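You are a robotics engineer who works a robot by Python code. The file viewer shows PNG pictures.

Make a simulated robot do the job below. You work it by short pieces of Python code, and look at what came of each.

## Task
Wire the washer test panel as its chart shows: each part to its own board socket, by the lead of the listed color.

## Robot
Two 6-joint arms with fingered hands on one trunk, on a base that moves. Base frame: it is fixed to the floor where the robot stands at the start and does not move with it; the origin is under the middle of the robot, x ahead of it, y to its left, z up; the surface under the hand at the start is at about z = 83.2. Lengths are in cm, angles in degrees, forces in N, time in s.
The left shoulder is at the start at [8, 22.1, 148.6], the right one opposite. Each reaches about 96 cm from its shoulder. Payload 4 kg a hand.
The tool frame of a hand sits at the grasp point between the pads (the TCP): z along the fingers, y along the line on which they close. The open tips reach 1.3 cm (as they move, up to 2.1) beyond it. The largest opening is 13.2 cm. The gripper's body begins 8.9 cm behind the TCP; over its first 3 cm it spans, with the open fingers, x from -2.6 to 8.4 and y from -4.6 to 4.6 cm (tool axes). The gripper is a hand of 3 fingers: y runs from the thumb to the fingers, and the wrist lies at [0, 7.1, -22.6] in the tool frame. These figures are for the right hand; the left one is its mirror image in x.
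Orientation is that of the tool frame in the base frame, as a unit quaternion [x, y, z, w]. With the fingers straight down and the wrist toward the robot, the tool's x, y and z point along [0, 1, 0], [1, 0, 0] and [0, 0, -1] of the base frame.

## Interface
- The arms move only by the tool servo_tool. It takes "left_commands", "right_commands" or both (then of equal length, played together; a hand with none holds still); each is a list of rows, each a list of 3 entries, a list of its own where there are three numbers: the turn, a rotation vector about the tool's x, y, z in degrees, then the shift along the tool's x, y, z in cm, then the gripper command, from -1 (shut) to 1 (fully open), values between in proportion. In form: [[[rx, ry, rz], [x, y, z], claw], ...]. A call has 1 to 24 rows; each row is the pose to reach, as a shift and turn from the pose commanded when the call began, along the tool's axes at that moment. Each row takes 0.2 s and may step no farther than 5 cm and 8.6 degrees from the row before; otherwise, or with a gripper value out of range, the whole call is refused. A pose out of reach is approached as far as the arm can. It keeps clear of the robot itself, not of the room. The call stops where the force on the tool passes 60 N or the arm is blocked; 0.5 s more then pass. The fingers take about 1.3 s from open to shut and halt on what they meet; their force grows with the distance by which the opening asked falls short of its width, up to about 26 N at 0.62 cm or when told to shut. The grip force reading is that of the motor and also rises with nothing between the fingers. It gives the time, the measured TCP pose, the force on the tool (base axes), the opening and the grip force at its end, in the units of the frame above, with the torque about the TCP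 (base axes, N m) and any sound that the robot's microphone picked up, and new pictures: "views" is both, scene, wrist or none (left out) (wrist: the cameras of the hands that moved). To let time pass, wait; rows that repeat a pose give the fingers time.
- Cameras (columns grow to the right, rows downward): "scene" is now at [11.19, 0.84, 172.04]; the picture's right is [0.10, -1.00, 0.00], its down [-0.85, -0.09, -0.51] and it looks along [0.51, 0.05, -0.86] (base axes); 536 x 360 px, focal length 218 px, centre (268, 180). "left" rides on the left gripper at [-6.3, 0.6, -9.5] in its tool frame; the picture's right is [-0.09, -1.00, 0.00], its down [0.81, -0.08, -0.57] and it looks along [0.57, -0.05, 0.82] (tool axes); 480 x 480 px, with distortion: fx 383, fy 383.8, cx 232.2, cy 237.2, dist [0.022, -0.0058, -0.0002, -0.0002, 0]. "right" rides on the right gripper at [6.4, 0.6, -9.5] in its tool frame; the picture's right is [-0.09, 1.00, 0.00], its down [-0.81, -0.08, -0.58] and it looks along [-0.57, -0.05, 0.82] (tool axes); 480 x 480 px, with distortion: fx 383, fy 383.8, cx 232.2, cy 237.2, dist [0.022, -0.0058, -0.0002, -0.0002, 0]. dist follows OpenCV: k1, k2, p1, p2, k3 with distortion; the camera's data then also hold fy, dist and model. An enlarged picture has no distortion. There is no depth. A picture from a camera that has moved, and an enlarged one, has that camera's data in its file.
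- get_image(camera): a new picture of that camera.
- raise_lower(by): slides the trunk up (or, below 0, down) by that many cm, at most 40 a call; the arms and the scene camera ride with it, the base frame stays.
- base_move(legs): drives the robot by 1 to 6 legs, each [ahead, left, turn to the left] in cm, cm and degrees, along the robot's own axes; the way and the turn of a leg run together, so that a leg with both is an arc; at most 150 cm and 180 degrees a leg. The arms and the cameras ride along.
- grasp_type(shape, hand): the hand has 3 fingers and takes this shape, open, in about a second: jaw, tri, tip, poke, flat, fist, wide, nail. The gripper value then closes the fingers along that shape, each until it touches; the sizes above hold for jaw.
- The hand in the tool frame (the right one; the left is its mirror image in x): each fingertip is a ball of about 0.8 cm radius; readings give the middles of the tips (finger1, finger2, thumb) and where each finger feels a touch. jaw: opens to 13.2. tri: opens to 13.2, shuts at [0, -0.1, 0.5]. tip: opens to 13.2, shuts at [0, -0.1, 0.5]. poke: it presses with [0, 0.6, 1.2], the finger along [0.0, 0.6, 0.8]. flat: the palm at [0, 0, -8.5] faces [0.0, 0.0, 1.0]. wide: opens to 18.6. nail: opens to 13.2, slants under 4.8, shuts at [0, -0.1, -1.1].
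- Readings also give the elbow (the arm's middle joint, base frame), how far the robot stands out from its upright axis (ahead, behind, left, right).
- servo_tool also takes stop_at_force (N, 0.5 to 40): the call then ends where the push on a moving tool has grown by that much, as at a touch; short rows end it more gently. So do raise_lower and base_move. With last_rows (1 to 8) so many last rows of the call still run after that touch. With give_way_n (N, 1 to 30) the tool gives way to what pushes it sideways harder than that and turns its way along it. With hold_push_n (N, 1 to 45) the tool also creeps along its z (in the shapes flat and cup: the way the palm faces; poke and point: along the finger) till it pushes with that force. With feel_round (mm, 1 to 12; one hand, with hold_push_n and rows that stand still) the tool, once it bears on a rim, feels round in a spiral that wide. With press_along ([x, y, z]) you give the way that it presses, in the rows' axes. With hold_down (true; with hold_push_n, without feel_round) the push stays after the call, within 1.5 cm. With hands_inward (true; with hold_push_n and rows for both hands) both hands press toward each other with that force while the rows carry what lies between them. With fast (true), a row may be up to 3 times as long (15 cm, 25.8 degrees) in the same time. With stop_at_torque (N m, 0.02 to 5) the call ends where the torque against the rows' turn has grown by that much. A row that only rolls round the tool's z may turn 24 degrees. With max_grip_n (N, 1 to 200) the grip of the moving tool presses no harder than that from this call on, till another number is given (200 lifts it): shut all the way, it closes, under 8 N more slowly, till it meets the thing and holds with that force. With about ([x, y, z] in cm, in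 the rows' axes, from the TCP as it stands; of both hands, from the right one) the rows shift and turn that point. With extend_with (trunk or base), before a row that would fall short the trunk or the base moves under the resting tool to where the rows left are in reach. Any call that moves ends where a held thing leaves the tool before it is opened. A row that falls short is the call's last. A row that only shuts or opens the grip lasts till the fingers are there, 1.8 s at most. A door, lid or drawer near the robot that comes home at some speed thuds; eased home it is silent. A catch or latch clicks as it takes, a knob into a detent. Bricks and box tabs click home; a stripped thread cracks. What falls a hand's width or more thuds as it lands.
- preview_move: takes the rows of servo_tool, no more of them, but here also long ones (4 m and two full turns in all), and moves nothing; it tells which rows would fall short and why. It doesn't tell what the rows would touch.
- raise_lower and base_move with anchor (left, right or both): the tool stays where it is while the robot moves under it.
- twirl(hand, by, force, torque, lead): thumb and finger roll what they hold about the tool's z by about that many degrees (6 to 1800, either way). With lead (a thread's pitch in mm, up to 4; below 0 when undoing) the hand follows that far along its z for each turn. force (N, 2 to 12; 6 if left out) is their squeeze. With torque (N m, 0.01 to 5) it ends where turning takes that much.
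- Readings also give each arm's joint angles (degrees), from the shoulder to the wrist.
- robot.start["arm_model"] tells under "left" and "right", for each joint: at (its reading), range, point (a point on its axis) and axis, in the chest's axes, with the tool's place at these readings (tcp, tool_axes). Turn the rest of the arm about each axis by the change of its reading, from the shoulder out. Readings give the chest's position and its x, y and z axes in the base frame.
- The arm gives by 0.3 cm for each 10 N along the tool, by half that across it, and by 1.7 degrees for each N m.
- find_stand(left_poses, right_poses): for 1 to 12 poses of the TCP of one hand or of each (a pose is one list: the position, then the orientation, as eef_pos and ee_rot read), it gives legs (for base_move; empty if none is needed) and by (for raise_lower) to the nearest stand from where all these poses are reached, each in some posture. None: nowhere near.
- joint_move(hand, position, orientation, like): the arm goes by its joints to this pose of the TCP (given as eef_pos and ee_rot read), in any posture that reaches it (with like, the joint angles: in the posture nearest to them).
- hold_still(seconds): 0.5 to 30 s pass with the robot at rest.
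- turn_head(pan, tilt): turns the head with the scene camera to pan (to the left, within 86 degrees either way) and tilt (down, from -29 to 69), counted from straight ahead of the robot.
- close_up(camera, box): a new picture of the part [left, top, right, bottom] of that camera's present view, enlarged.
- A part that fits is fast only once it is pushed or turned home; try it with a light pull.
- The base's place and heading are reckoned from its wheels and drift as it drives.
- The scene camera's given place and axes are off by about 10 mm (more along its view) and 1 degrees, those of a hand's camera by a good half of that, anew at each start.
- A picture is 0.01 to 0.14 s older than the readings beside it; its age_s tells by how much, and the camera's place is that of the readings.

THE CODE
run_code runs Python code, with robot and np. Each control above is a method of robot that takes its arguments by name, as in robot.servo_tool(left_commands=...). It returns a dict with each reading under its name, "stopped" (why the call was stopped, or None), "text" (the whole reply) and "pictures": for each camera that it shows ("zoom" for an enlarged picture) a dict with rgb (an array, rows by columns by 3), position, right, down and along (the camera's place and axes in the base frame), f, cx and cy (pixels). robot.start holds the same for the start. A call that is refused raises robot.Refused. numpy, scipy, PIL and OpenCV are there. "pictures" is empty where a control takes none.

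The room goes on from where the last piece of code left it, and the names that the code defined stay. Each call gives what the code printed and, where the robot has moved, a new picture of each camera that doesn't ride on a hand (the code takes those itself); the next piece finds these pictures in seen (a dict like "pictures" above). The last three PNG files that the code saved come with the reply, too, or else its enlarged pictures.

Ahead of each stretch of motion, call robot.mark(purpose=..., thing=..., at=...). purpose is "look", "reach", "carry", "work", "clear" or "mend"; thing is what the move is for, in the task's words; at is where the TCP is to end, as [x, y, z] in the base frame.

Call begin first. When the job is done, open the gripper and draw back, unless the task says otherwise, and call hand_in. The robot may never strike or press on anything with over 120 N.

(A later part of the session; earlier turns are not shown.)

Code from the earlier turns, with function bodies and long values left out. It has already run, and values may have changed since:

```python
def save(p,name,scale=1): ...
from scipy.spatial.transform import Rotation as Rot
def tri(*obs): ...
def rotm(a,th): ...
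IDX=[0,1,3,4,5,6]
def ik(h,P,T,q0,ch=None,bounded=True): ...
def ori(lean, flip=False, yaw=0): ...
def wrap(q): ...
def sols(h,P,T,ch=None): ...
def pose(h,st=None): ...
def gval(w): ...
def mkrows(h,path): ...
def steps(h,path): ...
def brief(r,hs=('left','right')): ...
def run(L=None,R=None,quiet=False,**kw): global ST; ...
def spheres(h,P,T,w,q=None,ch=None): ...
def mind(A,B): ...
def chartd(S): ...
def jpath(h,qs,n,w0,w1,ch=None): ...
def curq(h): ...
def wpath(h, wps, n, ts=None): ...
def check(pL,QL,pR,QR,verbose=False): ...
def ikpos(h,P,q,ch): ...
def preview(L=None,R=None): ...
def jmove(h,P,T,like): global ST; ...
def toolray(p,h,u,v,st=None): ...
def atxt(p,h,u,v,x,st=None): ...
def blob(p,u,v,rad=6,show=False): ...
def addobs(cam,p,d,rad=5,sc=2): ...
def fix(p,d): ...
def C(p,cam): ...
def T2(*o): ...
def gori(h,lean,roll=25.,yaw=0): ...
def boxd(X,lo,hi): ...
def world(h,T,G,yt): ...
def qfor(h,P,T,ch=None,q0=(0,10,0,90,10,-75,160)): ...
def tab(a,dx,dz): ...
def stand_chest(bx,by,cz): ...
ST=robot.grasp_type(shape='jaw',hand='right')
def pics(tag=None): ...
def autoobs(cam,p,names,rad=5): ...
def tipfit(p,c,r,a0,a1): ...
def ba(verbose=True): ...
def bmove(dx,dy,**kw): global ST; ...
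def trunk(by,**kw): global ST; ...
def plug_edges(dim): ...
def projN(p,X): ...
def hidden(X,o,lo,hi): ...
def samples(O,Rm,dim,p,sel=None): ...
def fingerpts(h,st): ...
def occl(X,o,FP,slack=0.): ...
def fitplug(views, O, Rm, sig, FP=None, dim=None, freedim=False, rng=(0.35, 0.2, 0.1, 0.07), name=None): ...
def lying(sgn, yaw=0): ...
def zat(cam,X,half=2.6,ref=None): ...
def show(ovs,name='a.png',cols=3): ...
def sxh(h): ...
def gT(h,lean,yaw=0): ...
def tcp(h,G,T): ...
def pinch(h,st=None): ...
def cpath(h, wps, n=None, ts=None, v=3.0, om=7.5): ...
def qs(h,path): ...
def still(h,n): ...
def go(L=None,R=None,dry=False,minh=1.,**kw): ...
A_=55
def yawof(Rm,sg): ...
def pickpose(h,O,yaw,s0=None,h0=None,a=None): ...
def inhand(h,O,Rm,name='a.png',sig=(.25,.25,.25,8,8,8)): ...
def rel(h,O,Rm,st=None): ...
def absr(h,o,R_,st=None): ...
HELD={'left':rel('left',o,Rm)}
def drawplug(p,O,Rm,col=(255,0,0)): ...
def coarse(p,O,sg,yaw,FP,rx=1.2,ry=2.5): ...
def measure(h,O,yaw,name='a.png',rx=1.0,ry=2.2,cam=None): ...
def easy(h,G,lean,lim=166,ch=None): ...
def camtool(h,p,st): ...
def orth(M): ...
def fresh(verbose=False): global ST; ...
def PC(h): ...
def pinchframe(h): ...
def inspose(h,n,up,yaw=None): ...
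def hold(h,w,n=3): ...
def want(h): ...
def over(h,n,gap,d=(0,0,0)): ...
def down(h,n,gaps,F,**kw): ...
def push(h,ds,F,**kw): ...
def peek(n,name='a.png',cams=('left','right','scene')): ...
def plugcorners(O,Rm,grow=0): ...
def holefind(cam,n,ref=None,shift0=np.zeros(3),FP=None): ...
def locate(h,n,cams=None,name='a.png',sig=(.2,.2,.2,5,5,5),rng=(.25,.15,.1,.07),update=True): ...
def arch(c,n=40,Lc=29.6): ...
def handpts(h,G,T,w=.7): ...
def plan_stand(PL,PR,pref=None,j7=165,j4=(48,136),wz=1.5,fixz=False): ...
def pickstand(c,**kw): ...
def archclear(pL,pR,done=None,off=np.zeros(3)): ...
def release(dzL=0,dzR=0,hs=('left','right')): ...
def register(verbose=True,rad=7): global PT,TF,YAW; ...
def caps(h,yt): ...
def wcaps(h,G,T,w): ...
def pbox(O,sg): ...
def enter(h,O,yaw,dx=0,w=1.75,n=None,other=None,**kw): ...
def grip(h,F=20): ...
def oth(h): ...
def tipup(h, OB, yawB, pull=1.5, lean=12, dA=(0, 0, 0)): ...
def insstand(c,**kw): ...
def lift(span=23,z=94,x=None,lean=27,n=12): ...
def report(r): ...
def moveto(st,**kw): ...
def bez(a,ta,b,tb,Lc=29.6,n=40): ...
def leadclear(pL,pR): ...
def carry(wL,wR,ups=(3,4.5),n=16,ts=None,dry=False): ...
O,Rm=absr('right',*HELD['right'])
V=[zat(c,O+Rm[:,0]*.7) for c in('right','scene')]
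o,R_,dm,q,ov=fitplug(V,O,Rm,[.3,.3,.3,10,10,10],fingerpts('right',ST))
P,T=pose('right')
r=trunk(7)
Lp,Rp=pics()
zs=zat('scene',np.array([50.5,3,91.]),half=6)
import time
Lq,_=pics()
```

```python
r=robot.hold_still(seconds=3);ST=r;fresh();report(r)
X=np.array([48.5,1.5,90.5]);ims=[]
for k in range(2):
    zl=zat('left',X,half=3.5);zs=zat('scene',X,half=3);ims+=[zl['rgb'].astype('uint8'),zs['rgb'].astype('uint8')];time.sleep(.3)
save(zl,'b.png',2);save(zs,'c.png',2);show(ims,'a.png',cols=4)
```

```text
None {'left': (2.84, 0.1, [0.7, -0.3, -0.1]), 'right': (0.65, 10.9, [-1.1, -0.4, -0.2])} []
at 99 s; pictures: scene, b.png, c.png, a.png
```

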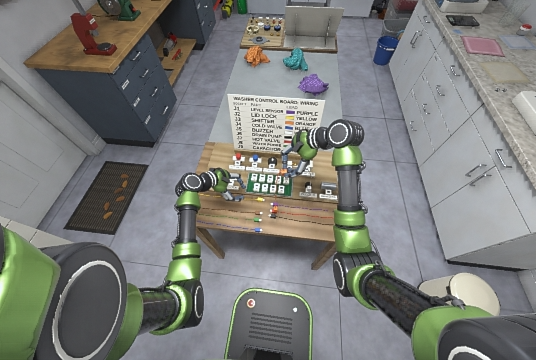

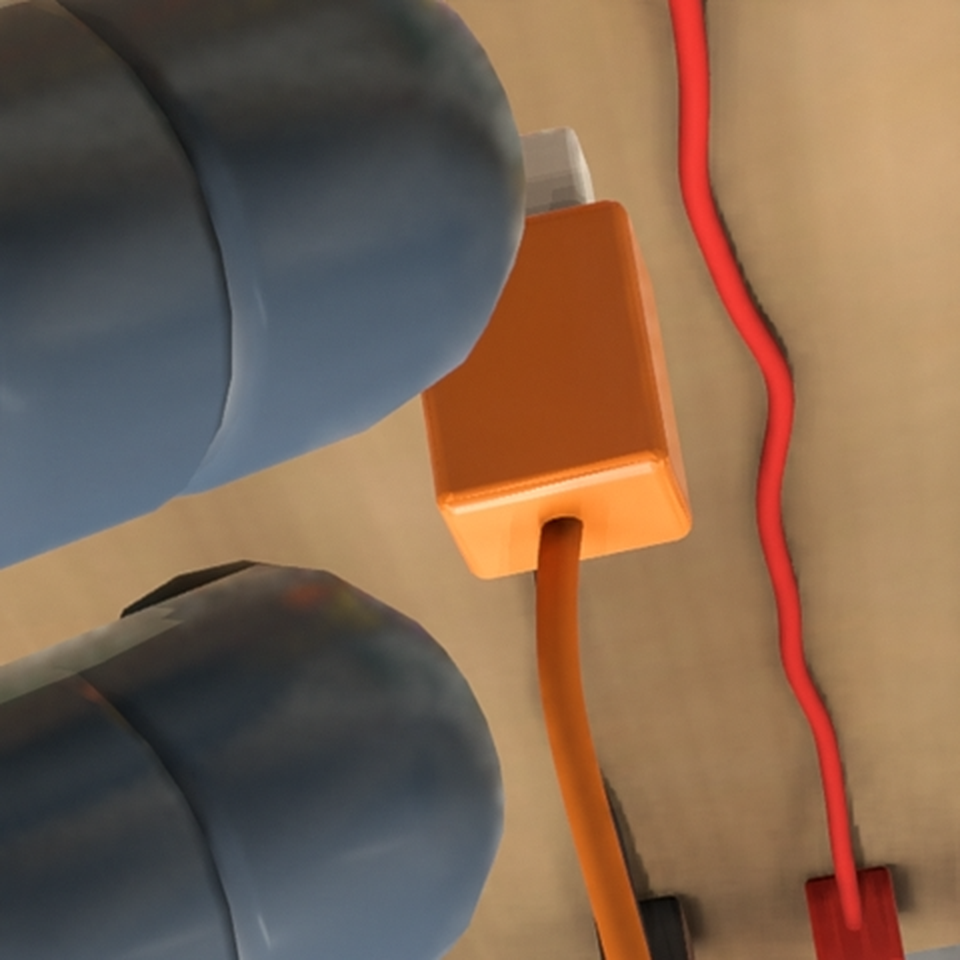

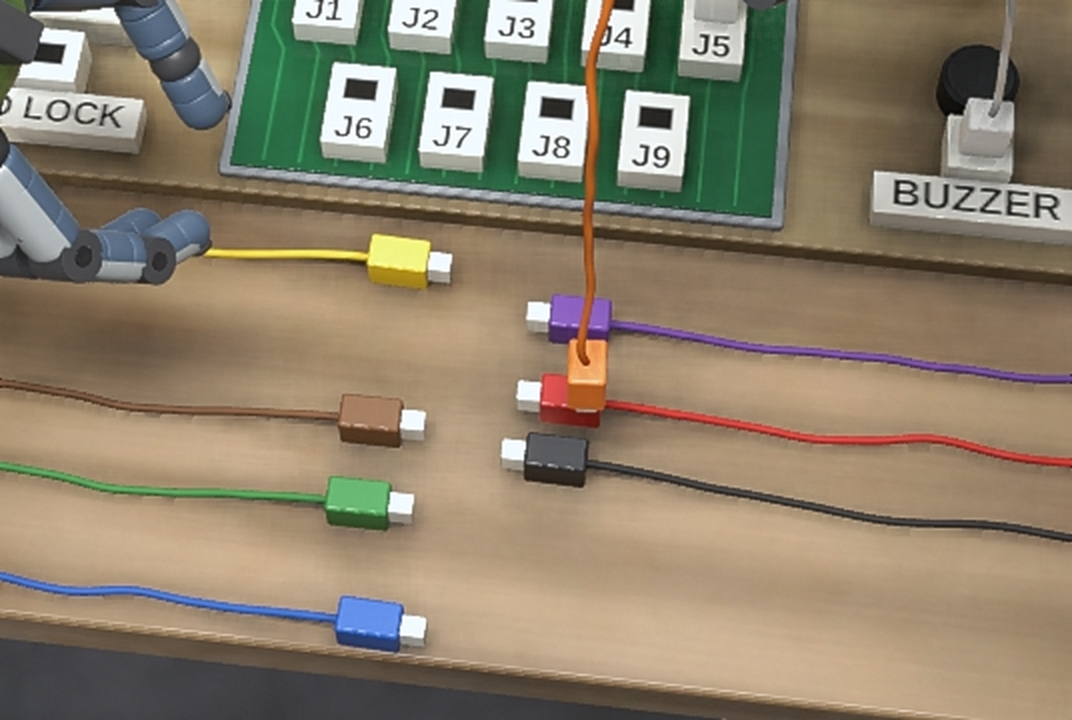

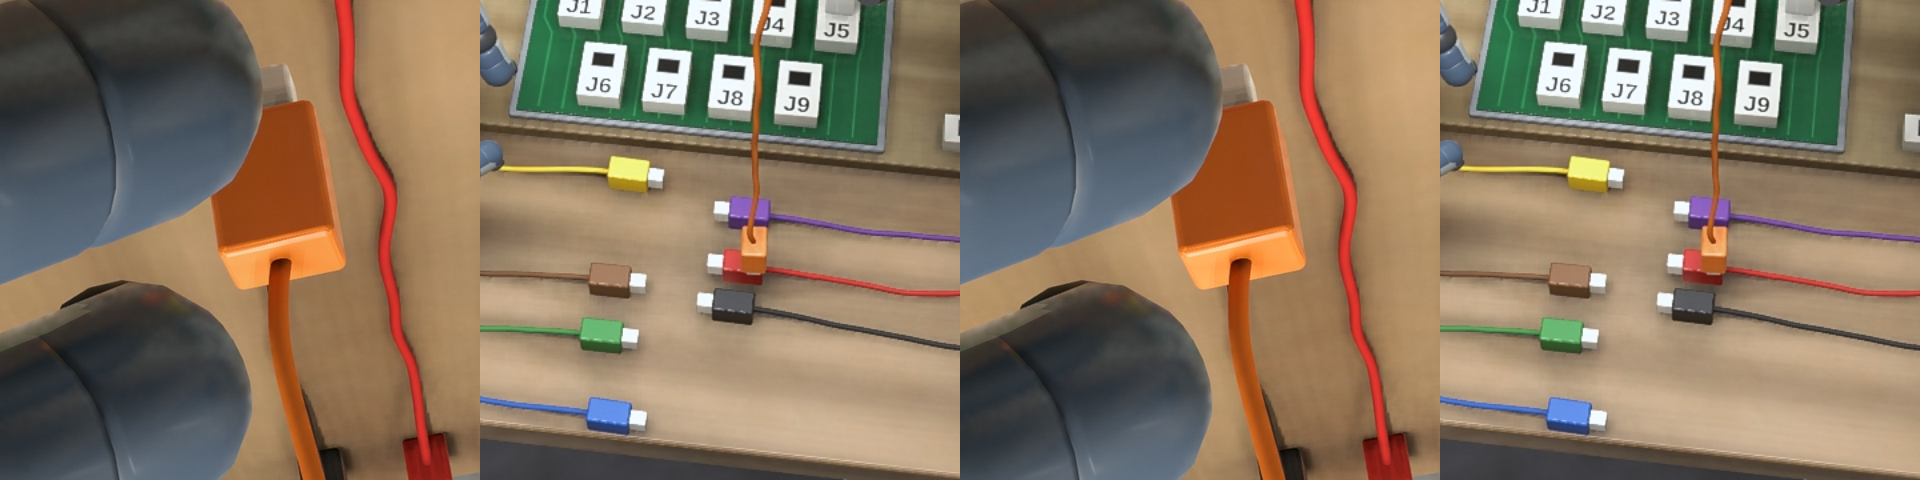

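```python
def hang(yaw): return rotm([0,0,1],np.radians(yaw))@np.c_[[0,0,1],[0,1,0],np.cross([0,0,1],[0,1,0])]
Xb,e=tri((zl,562/2,527/2),(zs,585/2,358/2));print(Xb,e)
Oh,Rh,dm,q,ov=fitplug([zl,zs],Xb-[0,0,2.4],hang(95),[.3,.3,.3,10,10,15],fingerpts('left',ST),rng=(.4,.3,.2,.1,.07));show(ov)
print(Oh,Rh,q,'yaw',np.degrees(np.arctan2(-Rh[0,1],Rh[1,1])),'right pinch',pinch('right'))
for y in(-20,-30,-45,-60):
    T=gT('left',35,y);print('L',y,np.round(qfor('left',tcp('left',Oh+[0,0,1.7],T),T)[0]))
for y in(45,60,76,100):
  for l in(-27,-10):
    T=gT('right',l,y);print('R',y,l,np.round(qfor('right',tcp('right',pinch('right'),T),T)[0]))
```

```text
[48.95  0.08 90.29] [0.040767344138587236, 0.04076734413857747]
[48.92 -0.02 87.88] [[ 0.01 -1.    0.05]
 [ 0.02 -0.05 -1.  ]
 [ 1.    0.01  0.02]] (0.8920863309352518, 139) yaw 92.92949493985104 right pinch [ 51.02  -2.24 116.11]
L -20 [ -3.  13.   0.  62.  64. -66. 124.]
L -30 [ -3.  19.   0.  54.  64. -73. 117.]
L -45 [ -5.  29.   0.  37.  62. -81. 106.]
L -60 [ -7.  43.   0.  12.  57. -84.  90.]
R 45 -27 [ -11.   28.    0.   89.   56. -102.  147.]
R 45 -10 [ -17.   25.    0.   99.   40. -103.  144.]
R 60 -27 [ -13.   33.    0.   80.   59. -110.  137.]
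R 60 -10 [ -18.   28.    0.   94.   45. -109.  133.]
R 76 -27 [ -16.   38.    0.   71.   59. -119.  126.]
R 76 -10 [ -19.   31.    0.   89.   48. -117.  122.]
R 100 -27 [ -20.   44.    0.   59.   54. -132.  108.]
R 100 -10 [ -21.   35.    0.   81.   48. -129.  104.]
at 99 s; pictures: a.png
```

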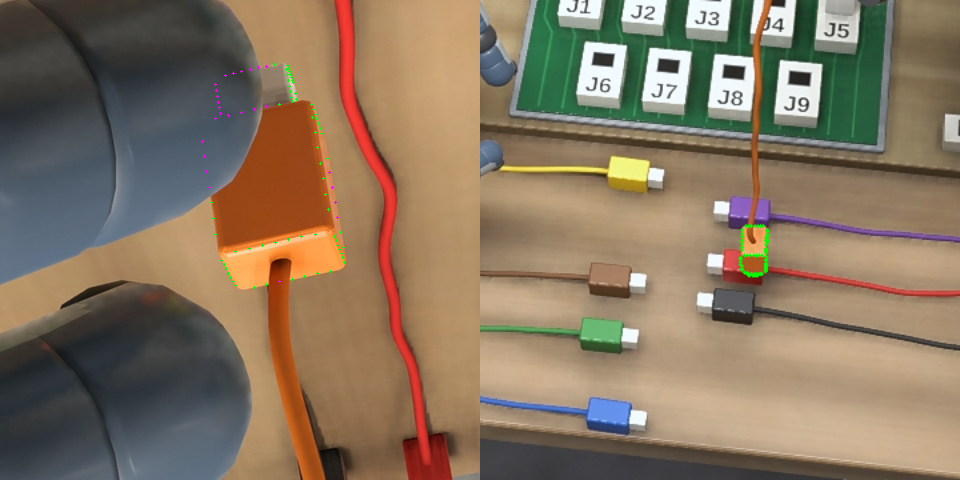

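```python
n=14;g=pinch('right');P,T=pose('right');pR=[]
for i in range(1,n+1):
    s=i/n;s=s*s*(3-2*s);Rz=rotm([0,0,1],np.radians(46*s));pR.append((Oh+Rz@(P-Oh),Rz@T,gval(.2)))
def airpose(O,Rm,s0=1.6,h0=.15):
    T=Rm@lying(1).T@gT('left',-A_);return O+Rm@[s0,h0,0],T
Rp_=hang(-41);G,T=airpose(Oh,Rp_)
pL=cpath('left',[(G+Rp_@[.6,4,0],T,2.8)],n=n)
robot.mark(purpose='mend',thing='dropped orange plug',at=tcp('left',G,T).tolist())
r=go(pL,pR,quiet=True);r=robot.hold_still(seconds=1.5);ST=r;fresh();report(r)
zl=zat('left',Oh+[0,0,1],half=3.5);zs=zat('scene',Oh+[0,0,1],half=3)
O2,R2_,dm,q,ov=fitplug([zl,zs],Oh,Rp_,[.5,.5,.5,8,8,20],fingerpts('left',ST),rng=(.6,.45,.3,.2,.1,.07));show(ov)
print(O2,R2_[:,0],q,'yaw',np.degrees(np.arctan2(-R2_[0,1],R2_[1,1])))
save(robot.get_image(camera='left')['pictures']['left'],'b.png',2)
```

```text
n=14 hands 12.4 chart 19.2 span 24.6-26.3 | left step [1.  4.1] J4 31..92 J6>-80 J7<148 | right step [0.3 4.9] J4 75..104 J6>-109 J7<166 
None {'left': (2.69, 0.0, [-0.4, -0.4, -0.1]), 'right': (0.72, 11.1, [-0.1, 0.7, -0.8])} []
[48.82  0.23 87.91] [ 0.01 -0.02  1.  ] (0.8435374149659864, 147) yaw -85.77675405904148
at 104 s; pictures: scene, a.png, b.png
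```

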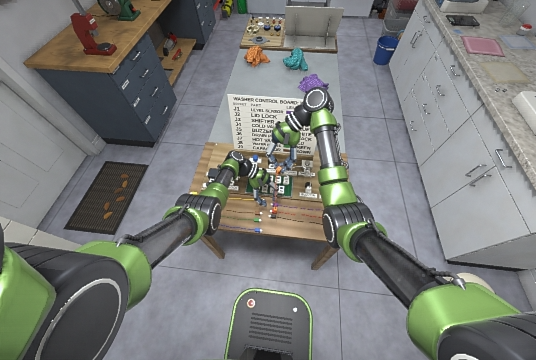

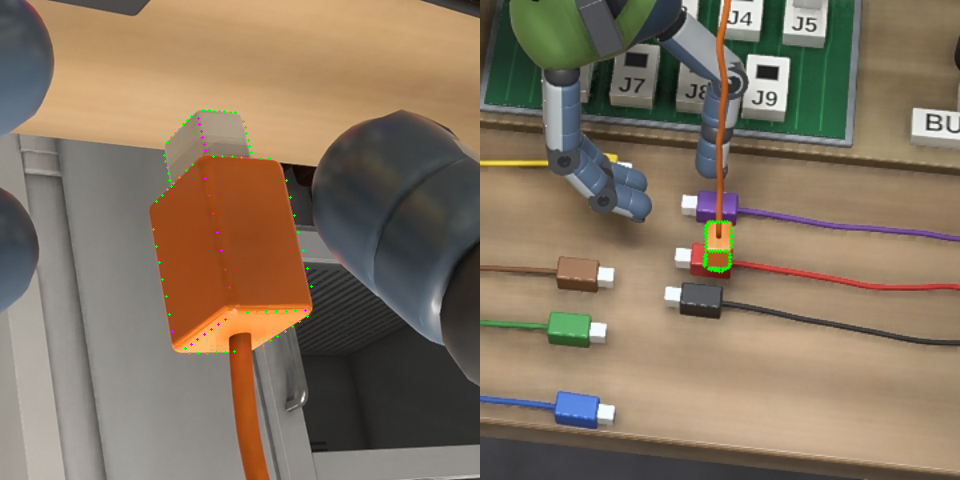

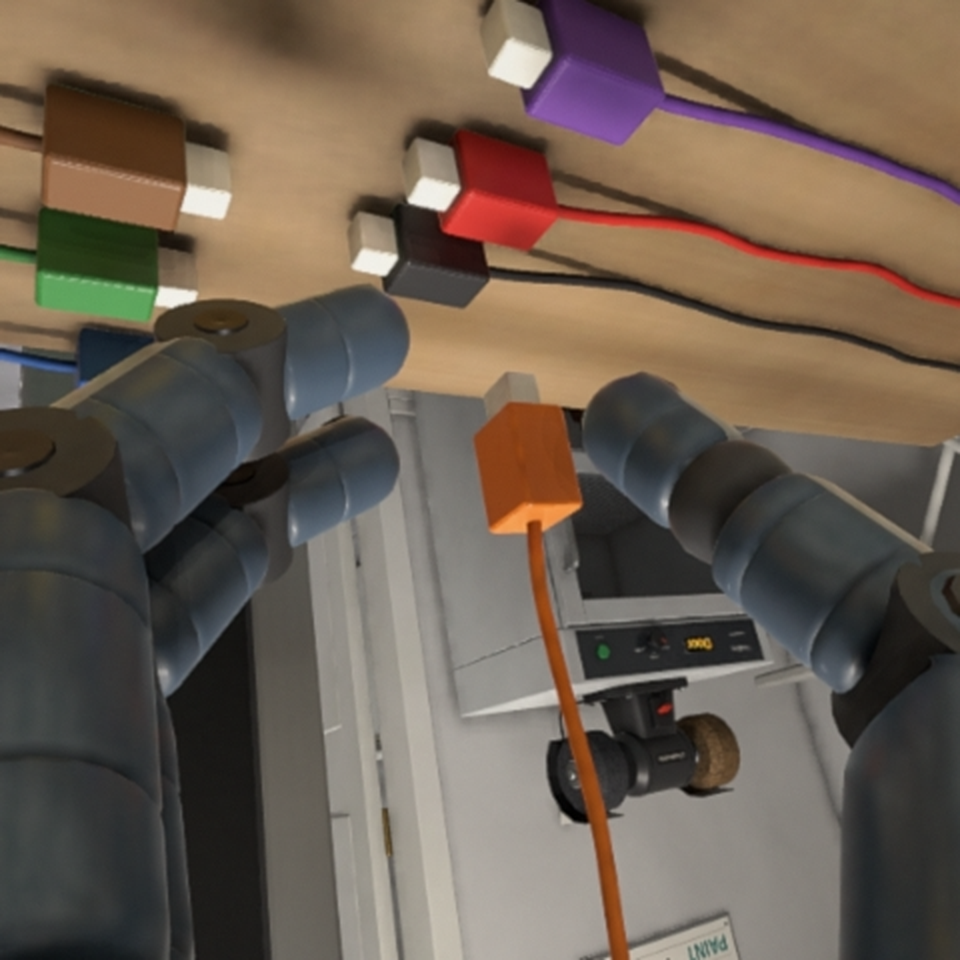

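```python
for d in([0,0,0],[-4,0,3],[-6,2,5],[-8,3,6]):
    P,T=pose('right');qr=qfor('right',P+d,T)[0];B=spheres('right',P+d,T,.7,qr);o=[]
    for y in(-65,-75,-86):
        G,T=airpose(O2+d,hang(y));P=tcp('left',G,T);q,e=qfor('left',P,T);o.append((y,np.round(q[[3,5]]).tolist(),round(e,1),round(mind(spheres('left',P,T,2.8,q),B),1)))
    print(d,np.round(qr[IDX]),o)
```

```text
[0, 0, 0] [ -15.   36.   76.   58. -109.  135.] [(-65, [12.0, -85.0], np.float64(1.3), np.float64(6.1)), (-75, [12.0, -89.0], np.float64(2.3), np.float64(4.1)), (-86, [12.0, -93.0], np.float64(3.3), np.float64(1.8))]
[-4, 0, 3] [ -16.   31.   88.   61. -113.  143.] [(-65, [45.0, -97.0], np.float64(0.0), np.float64(7.5)), (-75, [35.0, -101.0], np.float64(0.0), np.float64(5.8)), (-86, [12.0, -99.0], np.float64(0.1), np.float64(2.0))]
[-6, 2, 5] [ -19.   31.   93.   61. -113.  148.] [(-65, [59.0, -103.0], np.float64(0.0), np.float64(7.8)), (-75, [53.0, -108.0], np.float64(0.0), np.float64(6.2)), (-86, [45.0, -112.0], np.float64(0.0), np.float64(3.7))]
[-8, 3, 6] [ -21.   29.   97.   62. -113.  152.] [(-65, [68.0, -106.0], np.float64(0.0), np.float64(8.0)), (-75, [62.0, -111.0], np.float64(0.0), np.float64(6.5)), (-86, [57.0, -116.0], np.float64(0.0), np.float64(4.5))]
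at 104 s; pictures: none, as the robot has not moved
```

```python
n=14;P,T=pose('right');pR=[];d=np.array([-6,2,5.])
for i in range(1,n+1):
    s=i/n;s=s*s*(3-2*s);Rz=rotm([0,0,1],np.radians(-12*s));pR.append((O2+d*s+Rz@(P-O2),Rz@T,gval(.2)))
Rp_=hang(-80);G,T=airpose(O2+d,Rp_)
pL=cpath('left',[(G+Rp_@[.3,3.5,0],T,2.8)],n=n)
robot.mark(purpose='mend',thing='dropped orange plug',at=tcp('left',G,T).tolist())
r=go(pL,pR,quiet=True);r=robot.hold_still(seconds=3);ST=r;fresh();report(r)
def hangfit(O,yaw,name='a.png',rng=(.6,.45,.3,.2,.1,.07)):
    zl=zat('left',O+[0,0,1],half=3);zs=zat('scene',O+[0,0,1],half=3)
    o,R_,dm,q,ov=fitplug([zl,zs],O,hang(yaw),[.5,.5,.5,8,8,20],fingerpts('left',ST),rng=rng);show(ov,name);y=np.degrees(np.arctan2(-R_[0,1],R_[1,1]))
    print(o,R_[:,0],q,'yaw',y);return o,R_,y
O3,R3_,y3=hangfit(O2+d,-86)
save(robot.get_image(camera='left')['pictures']['left'],'b.png',2)
```

```text
n=14 hands 5.1 chart 19.3 span 26.1-27.1 | left step [0.5 2.8] J4 30..35 J6>-107 J7<103 | right step [0.9 1.3] J4 76..100 J6>-109 J7<156 
None {'left': (2.69, 0.0, [-0.1, -0.3, -0.6]), 'right': (0.75, 11.0, [0.3, 0.4, -0.5])} []
[43.11  1.79 93.15] [0.17 0.06 0.98] (0.6341463414634146, 82) yaw -87.4658826444007
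at 110 s; pictures: scene, a.png, b.png
```

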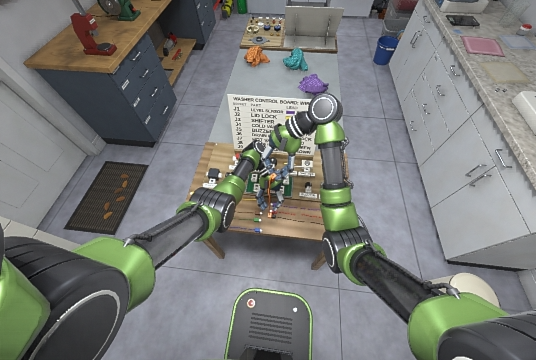

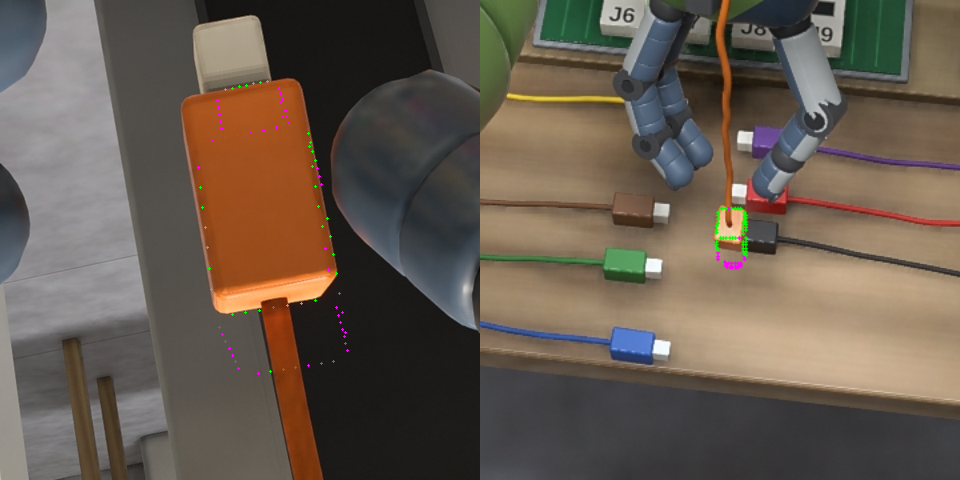

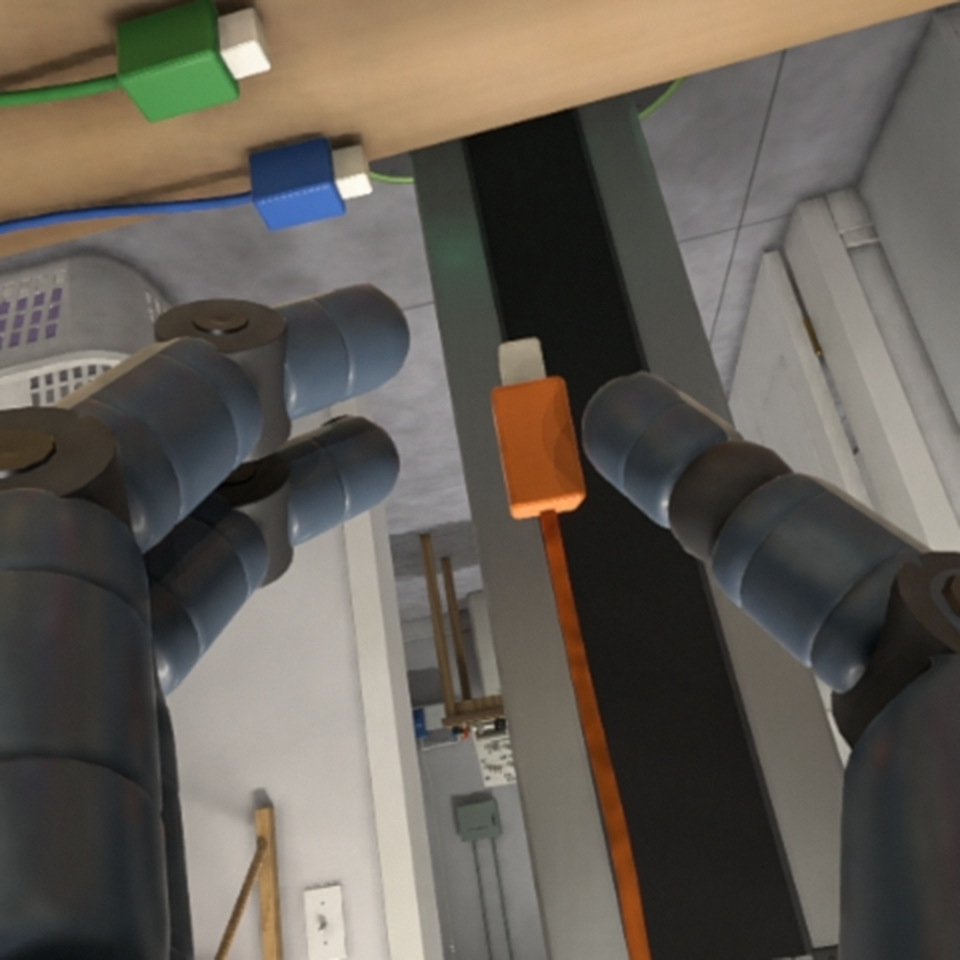

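```python
O_=O2+d;zl=zat('left',O_+[0,0,1],half=3);zs=zat('scene',O_+[0,0,1],half=3)
Xb,e=tri((zl,274,299),(zs,275.3,166.5));print(Xb,e)
O3,R3_,y3=hangfit(Xb-[0,0,2.4],-87,rng=(.3,.2,.1,.07))
G,T=airpose(O3,hang(max(y3,-84)));print(G-pinch('left'))
go(L=cpath('left',[(G,T,2.4)],n=6),dry=True)
```

```text
[43.71  1.97 95.  ] [0.007980843591007246, 0.007980843591006039]
[44.09  1.91 92.68] [-0.2   0.03  0.98] (0.8562091503267973, 153) yaw -94.75349537243821
[-2.05 -0.82 -0.29]
n=6 hands 4.2 chart 19.9 span 26.8-27.1 | left step [0.4 0.7] J4 35..40 J6>-109 J7<94
at 110 s; pictures: a.png
```

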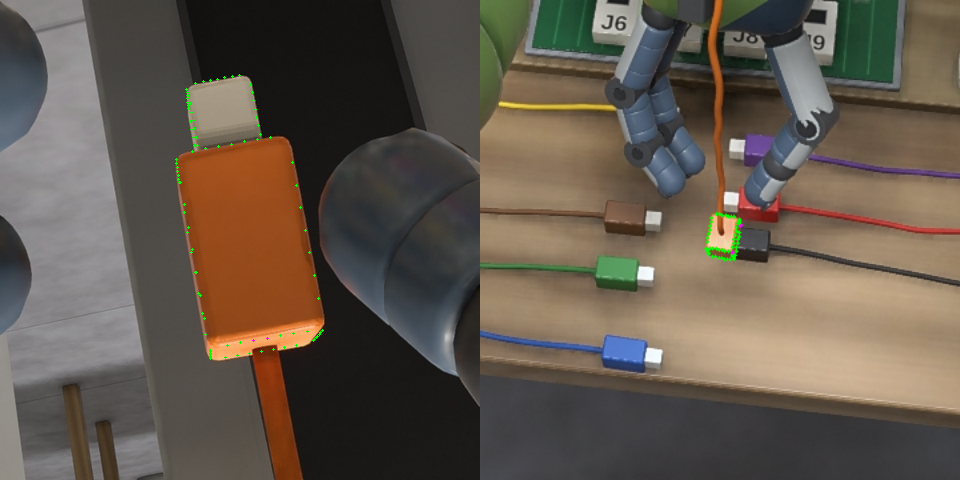

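```python
T=gT('left',29,-90);G=O3+R3_@[1.6,.15,0]
robot.mark(purpose='mend',thing='dropped orange plug',at=tcp('left',G,T).tolist())
r=go(L=cpath('left',[(G,T,2.3)],n=6));fresh()
zl=zat('left',O3+[0,0,1],half=3);zs=zat('scene',O3+[0,0,1],half=3)
O4,R4_,dm,q,ov=fitplug([zl,zs],O3,R3_,[.3,.3,.3,8,8,10],fingerpts('left',ST),rng=(.4,.3,.2,.1,.07));show(ov)
print(O4-O3,q,'pinch in plug frame',R4_.T@(pinch('left')-O4))
save(robot.get_image(camera='left')['pictures']['left'],'b.png',2)
```

```text
t 112.1 stopped: None
  left [44.44, 1.4, 94.42] F [-0.2, -0.4, -0.3] w 2.27 gf 0.0 q [-13.8, 26.6, 0.0, 53.1, 45.6, -112.8, 92.4]
  > right_touch: [[0.75, 0.47, 1.32], [-0.88, 1.03, 0.49], [-0.3, -0.14, 0.22]]
  > left joints allow a turn about the tool's z of: [0.0, -80.0]
[ 0.04  0.04 -0.08] (0.8085106382978723, 141) pinch in plug frame [ 1.67  0.15 -0.1 ]
at 112 s; pictures: scene, a.png, b.png
```

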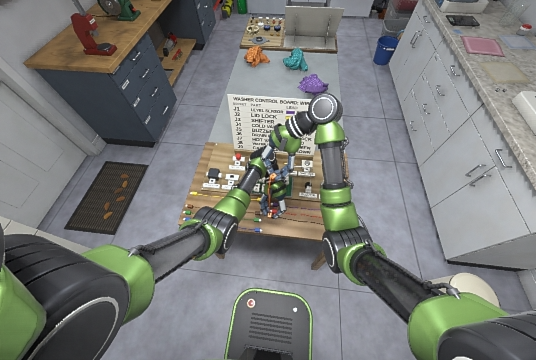

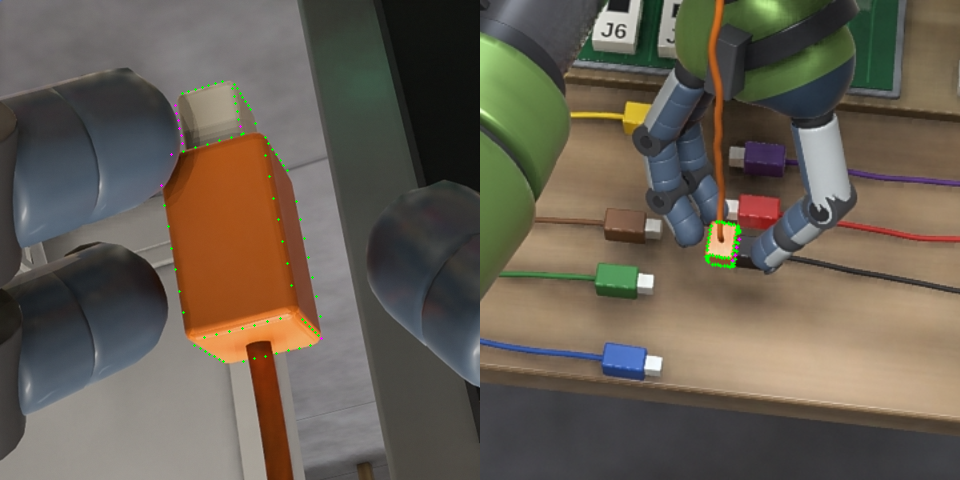

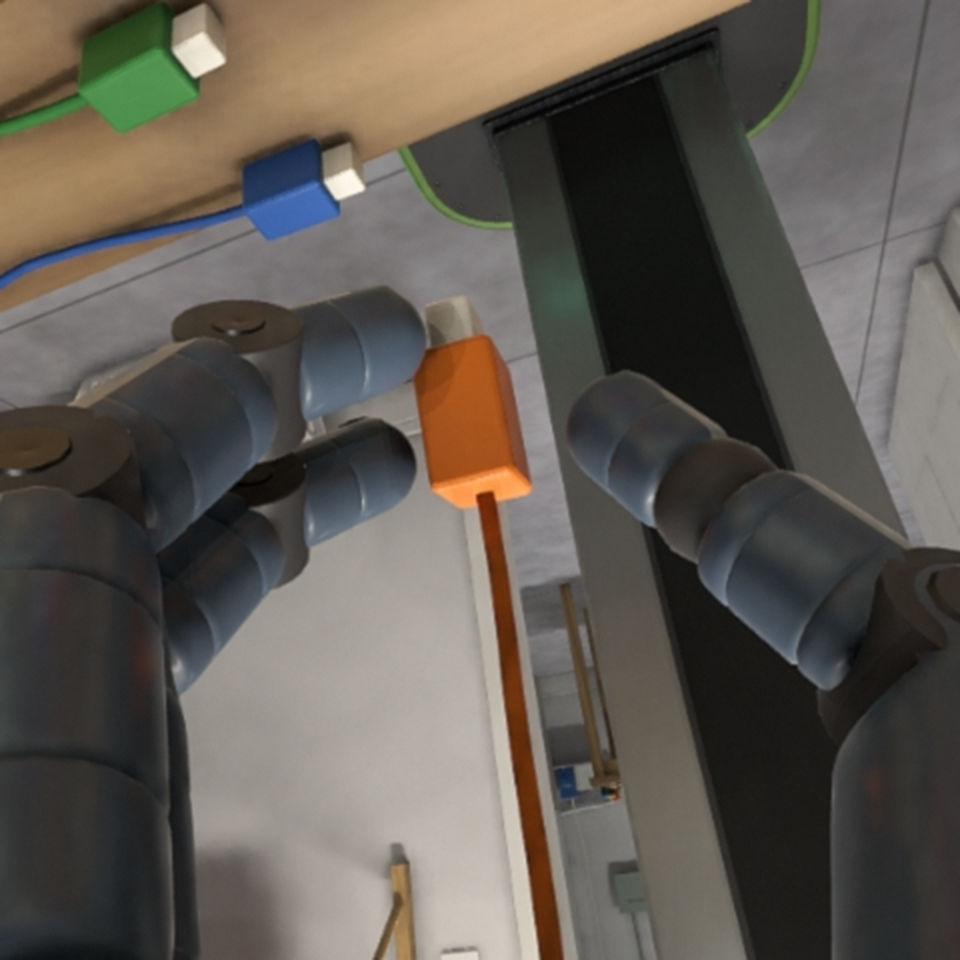

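```python
P,T=pose('left');HELD['left']=rel('left',O4,R4_)
r=go(L=[(P,T,gval(w)) for w in(1.7,1.1,.2,.2,.2)],max_grip_n=11);fresh();print(r['left_fingertips'])
def gripcheck(h,name='a.png',cams=None,update=True,sig=(.25,.25,.25,8,8,8)):
    O,Rm=absr(h,*HELD[h]);V=[zat(c,O+Rm[:,0]*.7) for c in cams or (h,'scene')]
    o,R_,dm,q,ov=fitplug(V,O,Rm,sig,np.vstack([fingerpts(k,ST) for k in('left','right')]),rng=(.3,.2,.1,.07))
    if name: show(ov,name)
    P,T=pose(h);print(h,np.round(q,2),'turn',np.degrees(Rot.from_matrix(Rm.T@R_).as_rotvec()).round(1),'tips',[(R_.T@(P+T@np.array(t)-o)).round(2).tolist() for t in ST[h+'_fingertips']],'a',round(np.degrees(np.arcsin(-(R_[:,0]@T[:,2]))),1))
    if update: HELD[h]=rel(h,o,R_)
    return ov
show(gripcheck('left')+gripcheck('right'),cols=4)
```

```text
t 113.8 stopped: None
  left [44.44, 1.39, 94.41] F [-0.1, -0.8, 0.0] w 1.06 gf 11.3 q [-13.9, 26.6, 0.0, 53.1, 45.6, -112.8, 92.3]
  > left_mean force: [-0.22, -0.11, -0.08]
  > left_touch: [[-0.68, 0.37, 1.09], [0.91, 0.85, 0.4], [0.32, -0.44, 0.27]]
  > right_mean force: [0.11, 0.1, -0.27]
  > right_touch: [[0.67, 0.33, 1.3], [-0.83, 1.0, 0.53], [-0.33, -0.16, 0.22]]
  > left joints allow a turn about the tool's z of: [0.0, -80.0]
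[[-1.17, 0.66, 0.19], [1.19, 1.37, 0.53], [0.01, -1.06, 0.2]]
left [ 0.85 87.  ] turn [ 9.3 -1.5  4.2] tips [[0.68, 1.83, -0.5], [1.64, 0.44, 1.33], [1.66, 0.21, -1.38]] a 53.0
right [ 0.71 68.  ] turn [-2.7  1.   1.9] tips [[0.62, 1.62, 0.65], [1.72, 0.49, -1.42], [1.58, 0.2, 1.12]] a 56.3
at 114 s; pictures: scene, a.png
```

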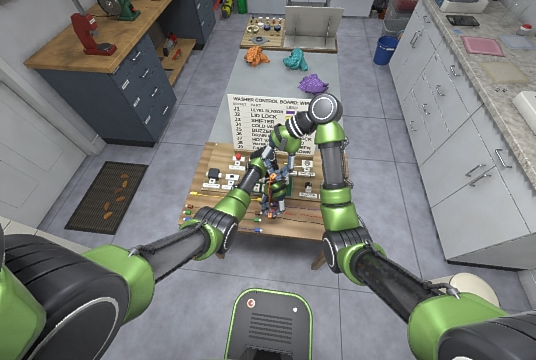

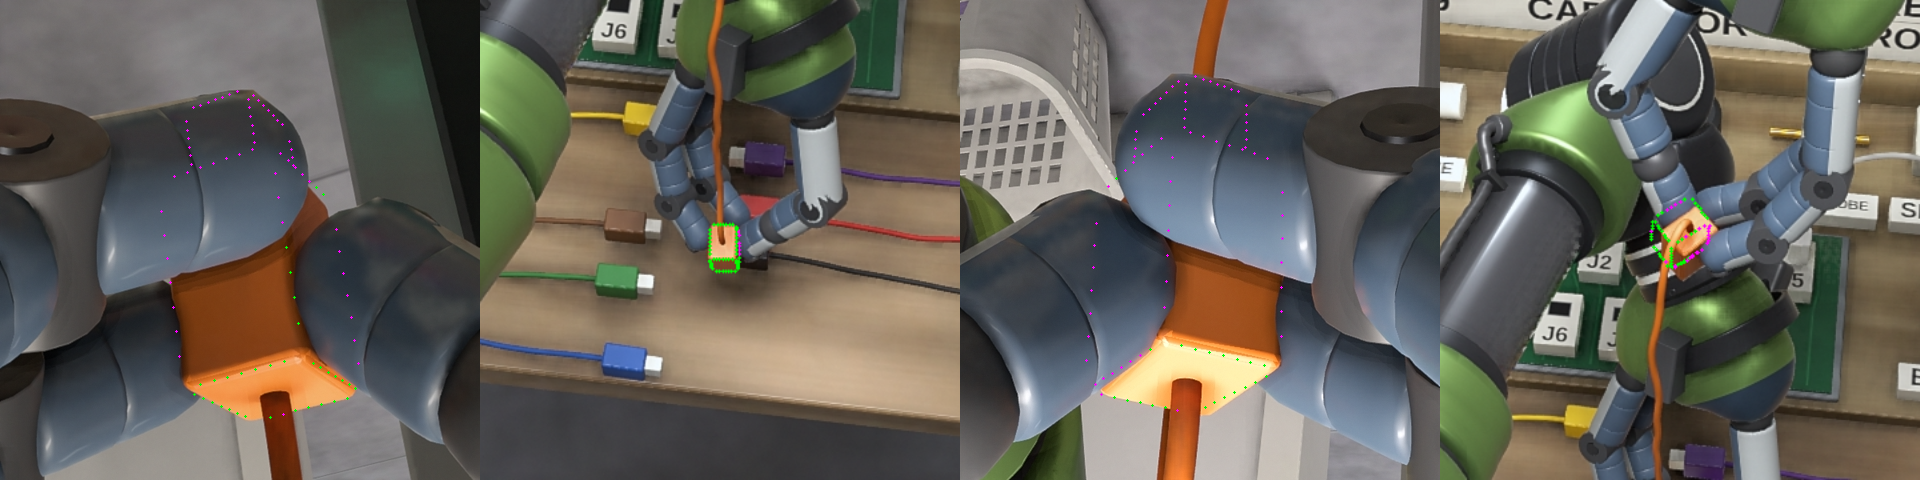

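```python
n=16;eL=np.array([50,7.5,120.5]);eR=np.array([50,-15.5,120.5])
pL=cpath('left',[(np.array([46,6,106.]),gT('left',30,-55),.2),(eL,easy('left',eL,30)[0],.2)],n=n,ts=[.45,1])
pR=cpath('right',[(np.array([47,-9,120.5]),gT('right',-27,28),.2),(eR,easy('right',eR,-30)[0],.2)],n=n,ts=[.45,1])
robot.mark(purpose='carry',thing='orange lead',at=tcp('left',*inspose('left','J3',0)).tolist())
r=go(pL,pR,quiet=True);report(r)
if not r['stopped']:
    r=trunk(-24.3);fresh();report(r);register(rad=10)
    carry([(60,5.5,97),(66.5,5,96)],[(62,-19,97.5),(71,-15.5,97)],ts=[.4,.7,1],dry=True)
    show(gripcheck('left')+gripcheck('right'),cols=4)
```

```text
n=16 hands 5.6 chart 23.6 span 21.1-25.5 | left step [1.8 5.2] J4 57..111 J6>-113 J7<165 | right step [1.7 3.7] J4 103..113 J6>-107 J7<165 
None {'left': (1.06, 10.8, [0.4, 0.2, 0.1]), 'right': (0.68, 11.6, [-0.4, -0.8, -0.8])} []
chest [-1.28, -2.24, 130.85] None
None {'left': (0.92, 11.3, [0.1, 0.6, 0.3]), 'right': (0.68, 10.8, [-0.8, 0.7, -0.1])} []
register [-0.13 -0.43 -0.53] ['J3', 'J4', 'J7', 'J8', 'cap', 'level', 'lid', 'shifter', 'water'] res 0.013 0.22
arches [('left', (np.float64(7.5), 'white', 14)), ('right', (np.float64(4.4), 'white', 7))]
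lead 10wh 9wh 7wh 6wh 5wh 5wh 5wh 4wh 5wh 6wh 7wh 7wh 7wh 6wh 6wh 5wh
n=16 hands 17.4 chart 4.6 span 21.1-25.8 | left step [1.7 1.9] J4 75..108 J6>-98 J7<165 | right step [2.3 2.7] J4 52..108 J6>-98 J7<166 
left [ 0.72 72.  ] turn [-3.5 -3.4  0.8] tips [[0.74, 2.09, -0.77], [1.89, 0.7, 1.0], [1.55, 0.5, -1.6]] a 52.8
right [ 0.63 79.  ] turn [8.5 0.2 0.9] tips [[0.74, 1.82, 0.63], [1.83, 0.42, -1.23], [1.68, 0.51, 1.32]] a 57.0
at 121 s; pictures: scene, a.png
```

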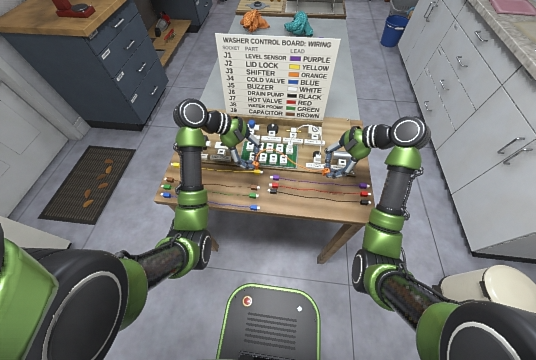

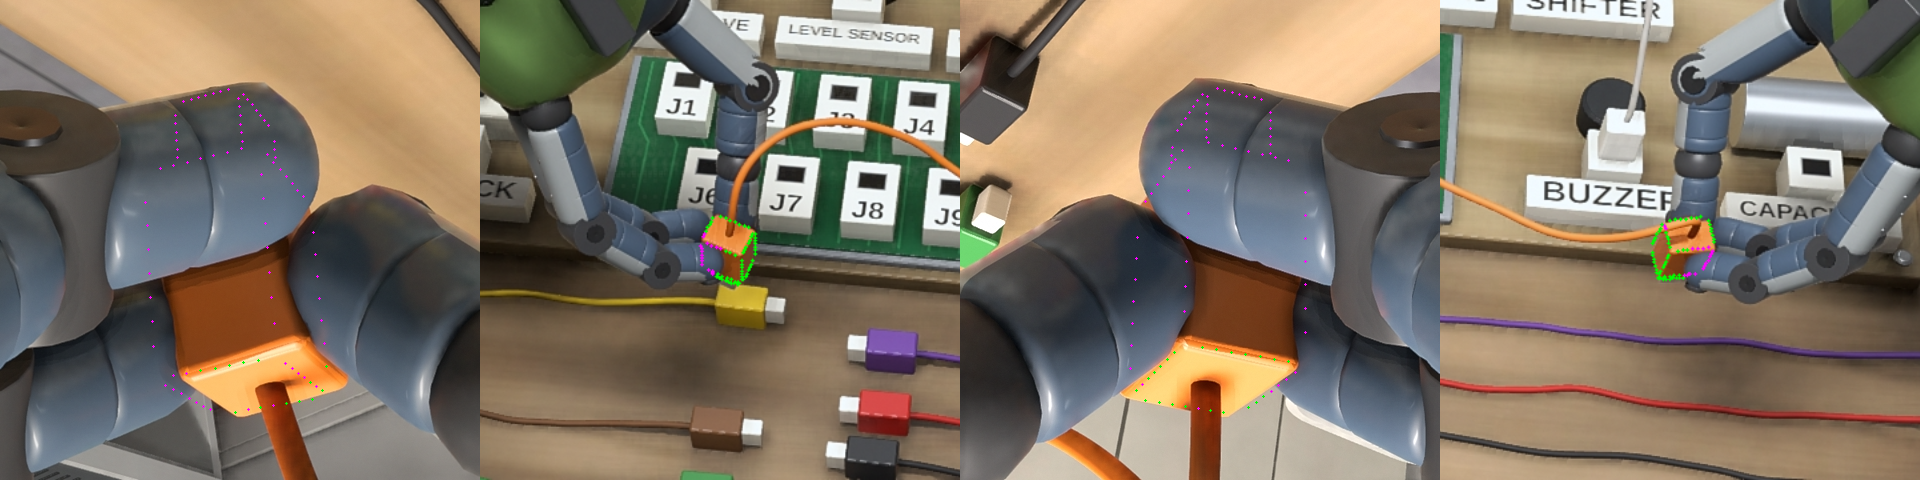

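```python
Lp,Rp=pics();save(Lp,'a.png',2);save(Rp,'b.png',2);zs=zat('scene',np.array([53,-4,96.]),half=12);save(zs,'c.png',2)
```

```text
at 121 s; pictures: a.png, b.png, c.png
```

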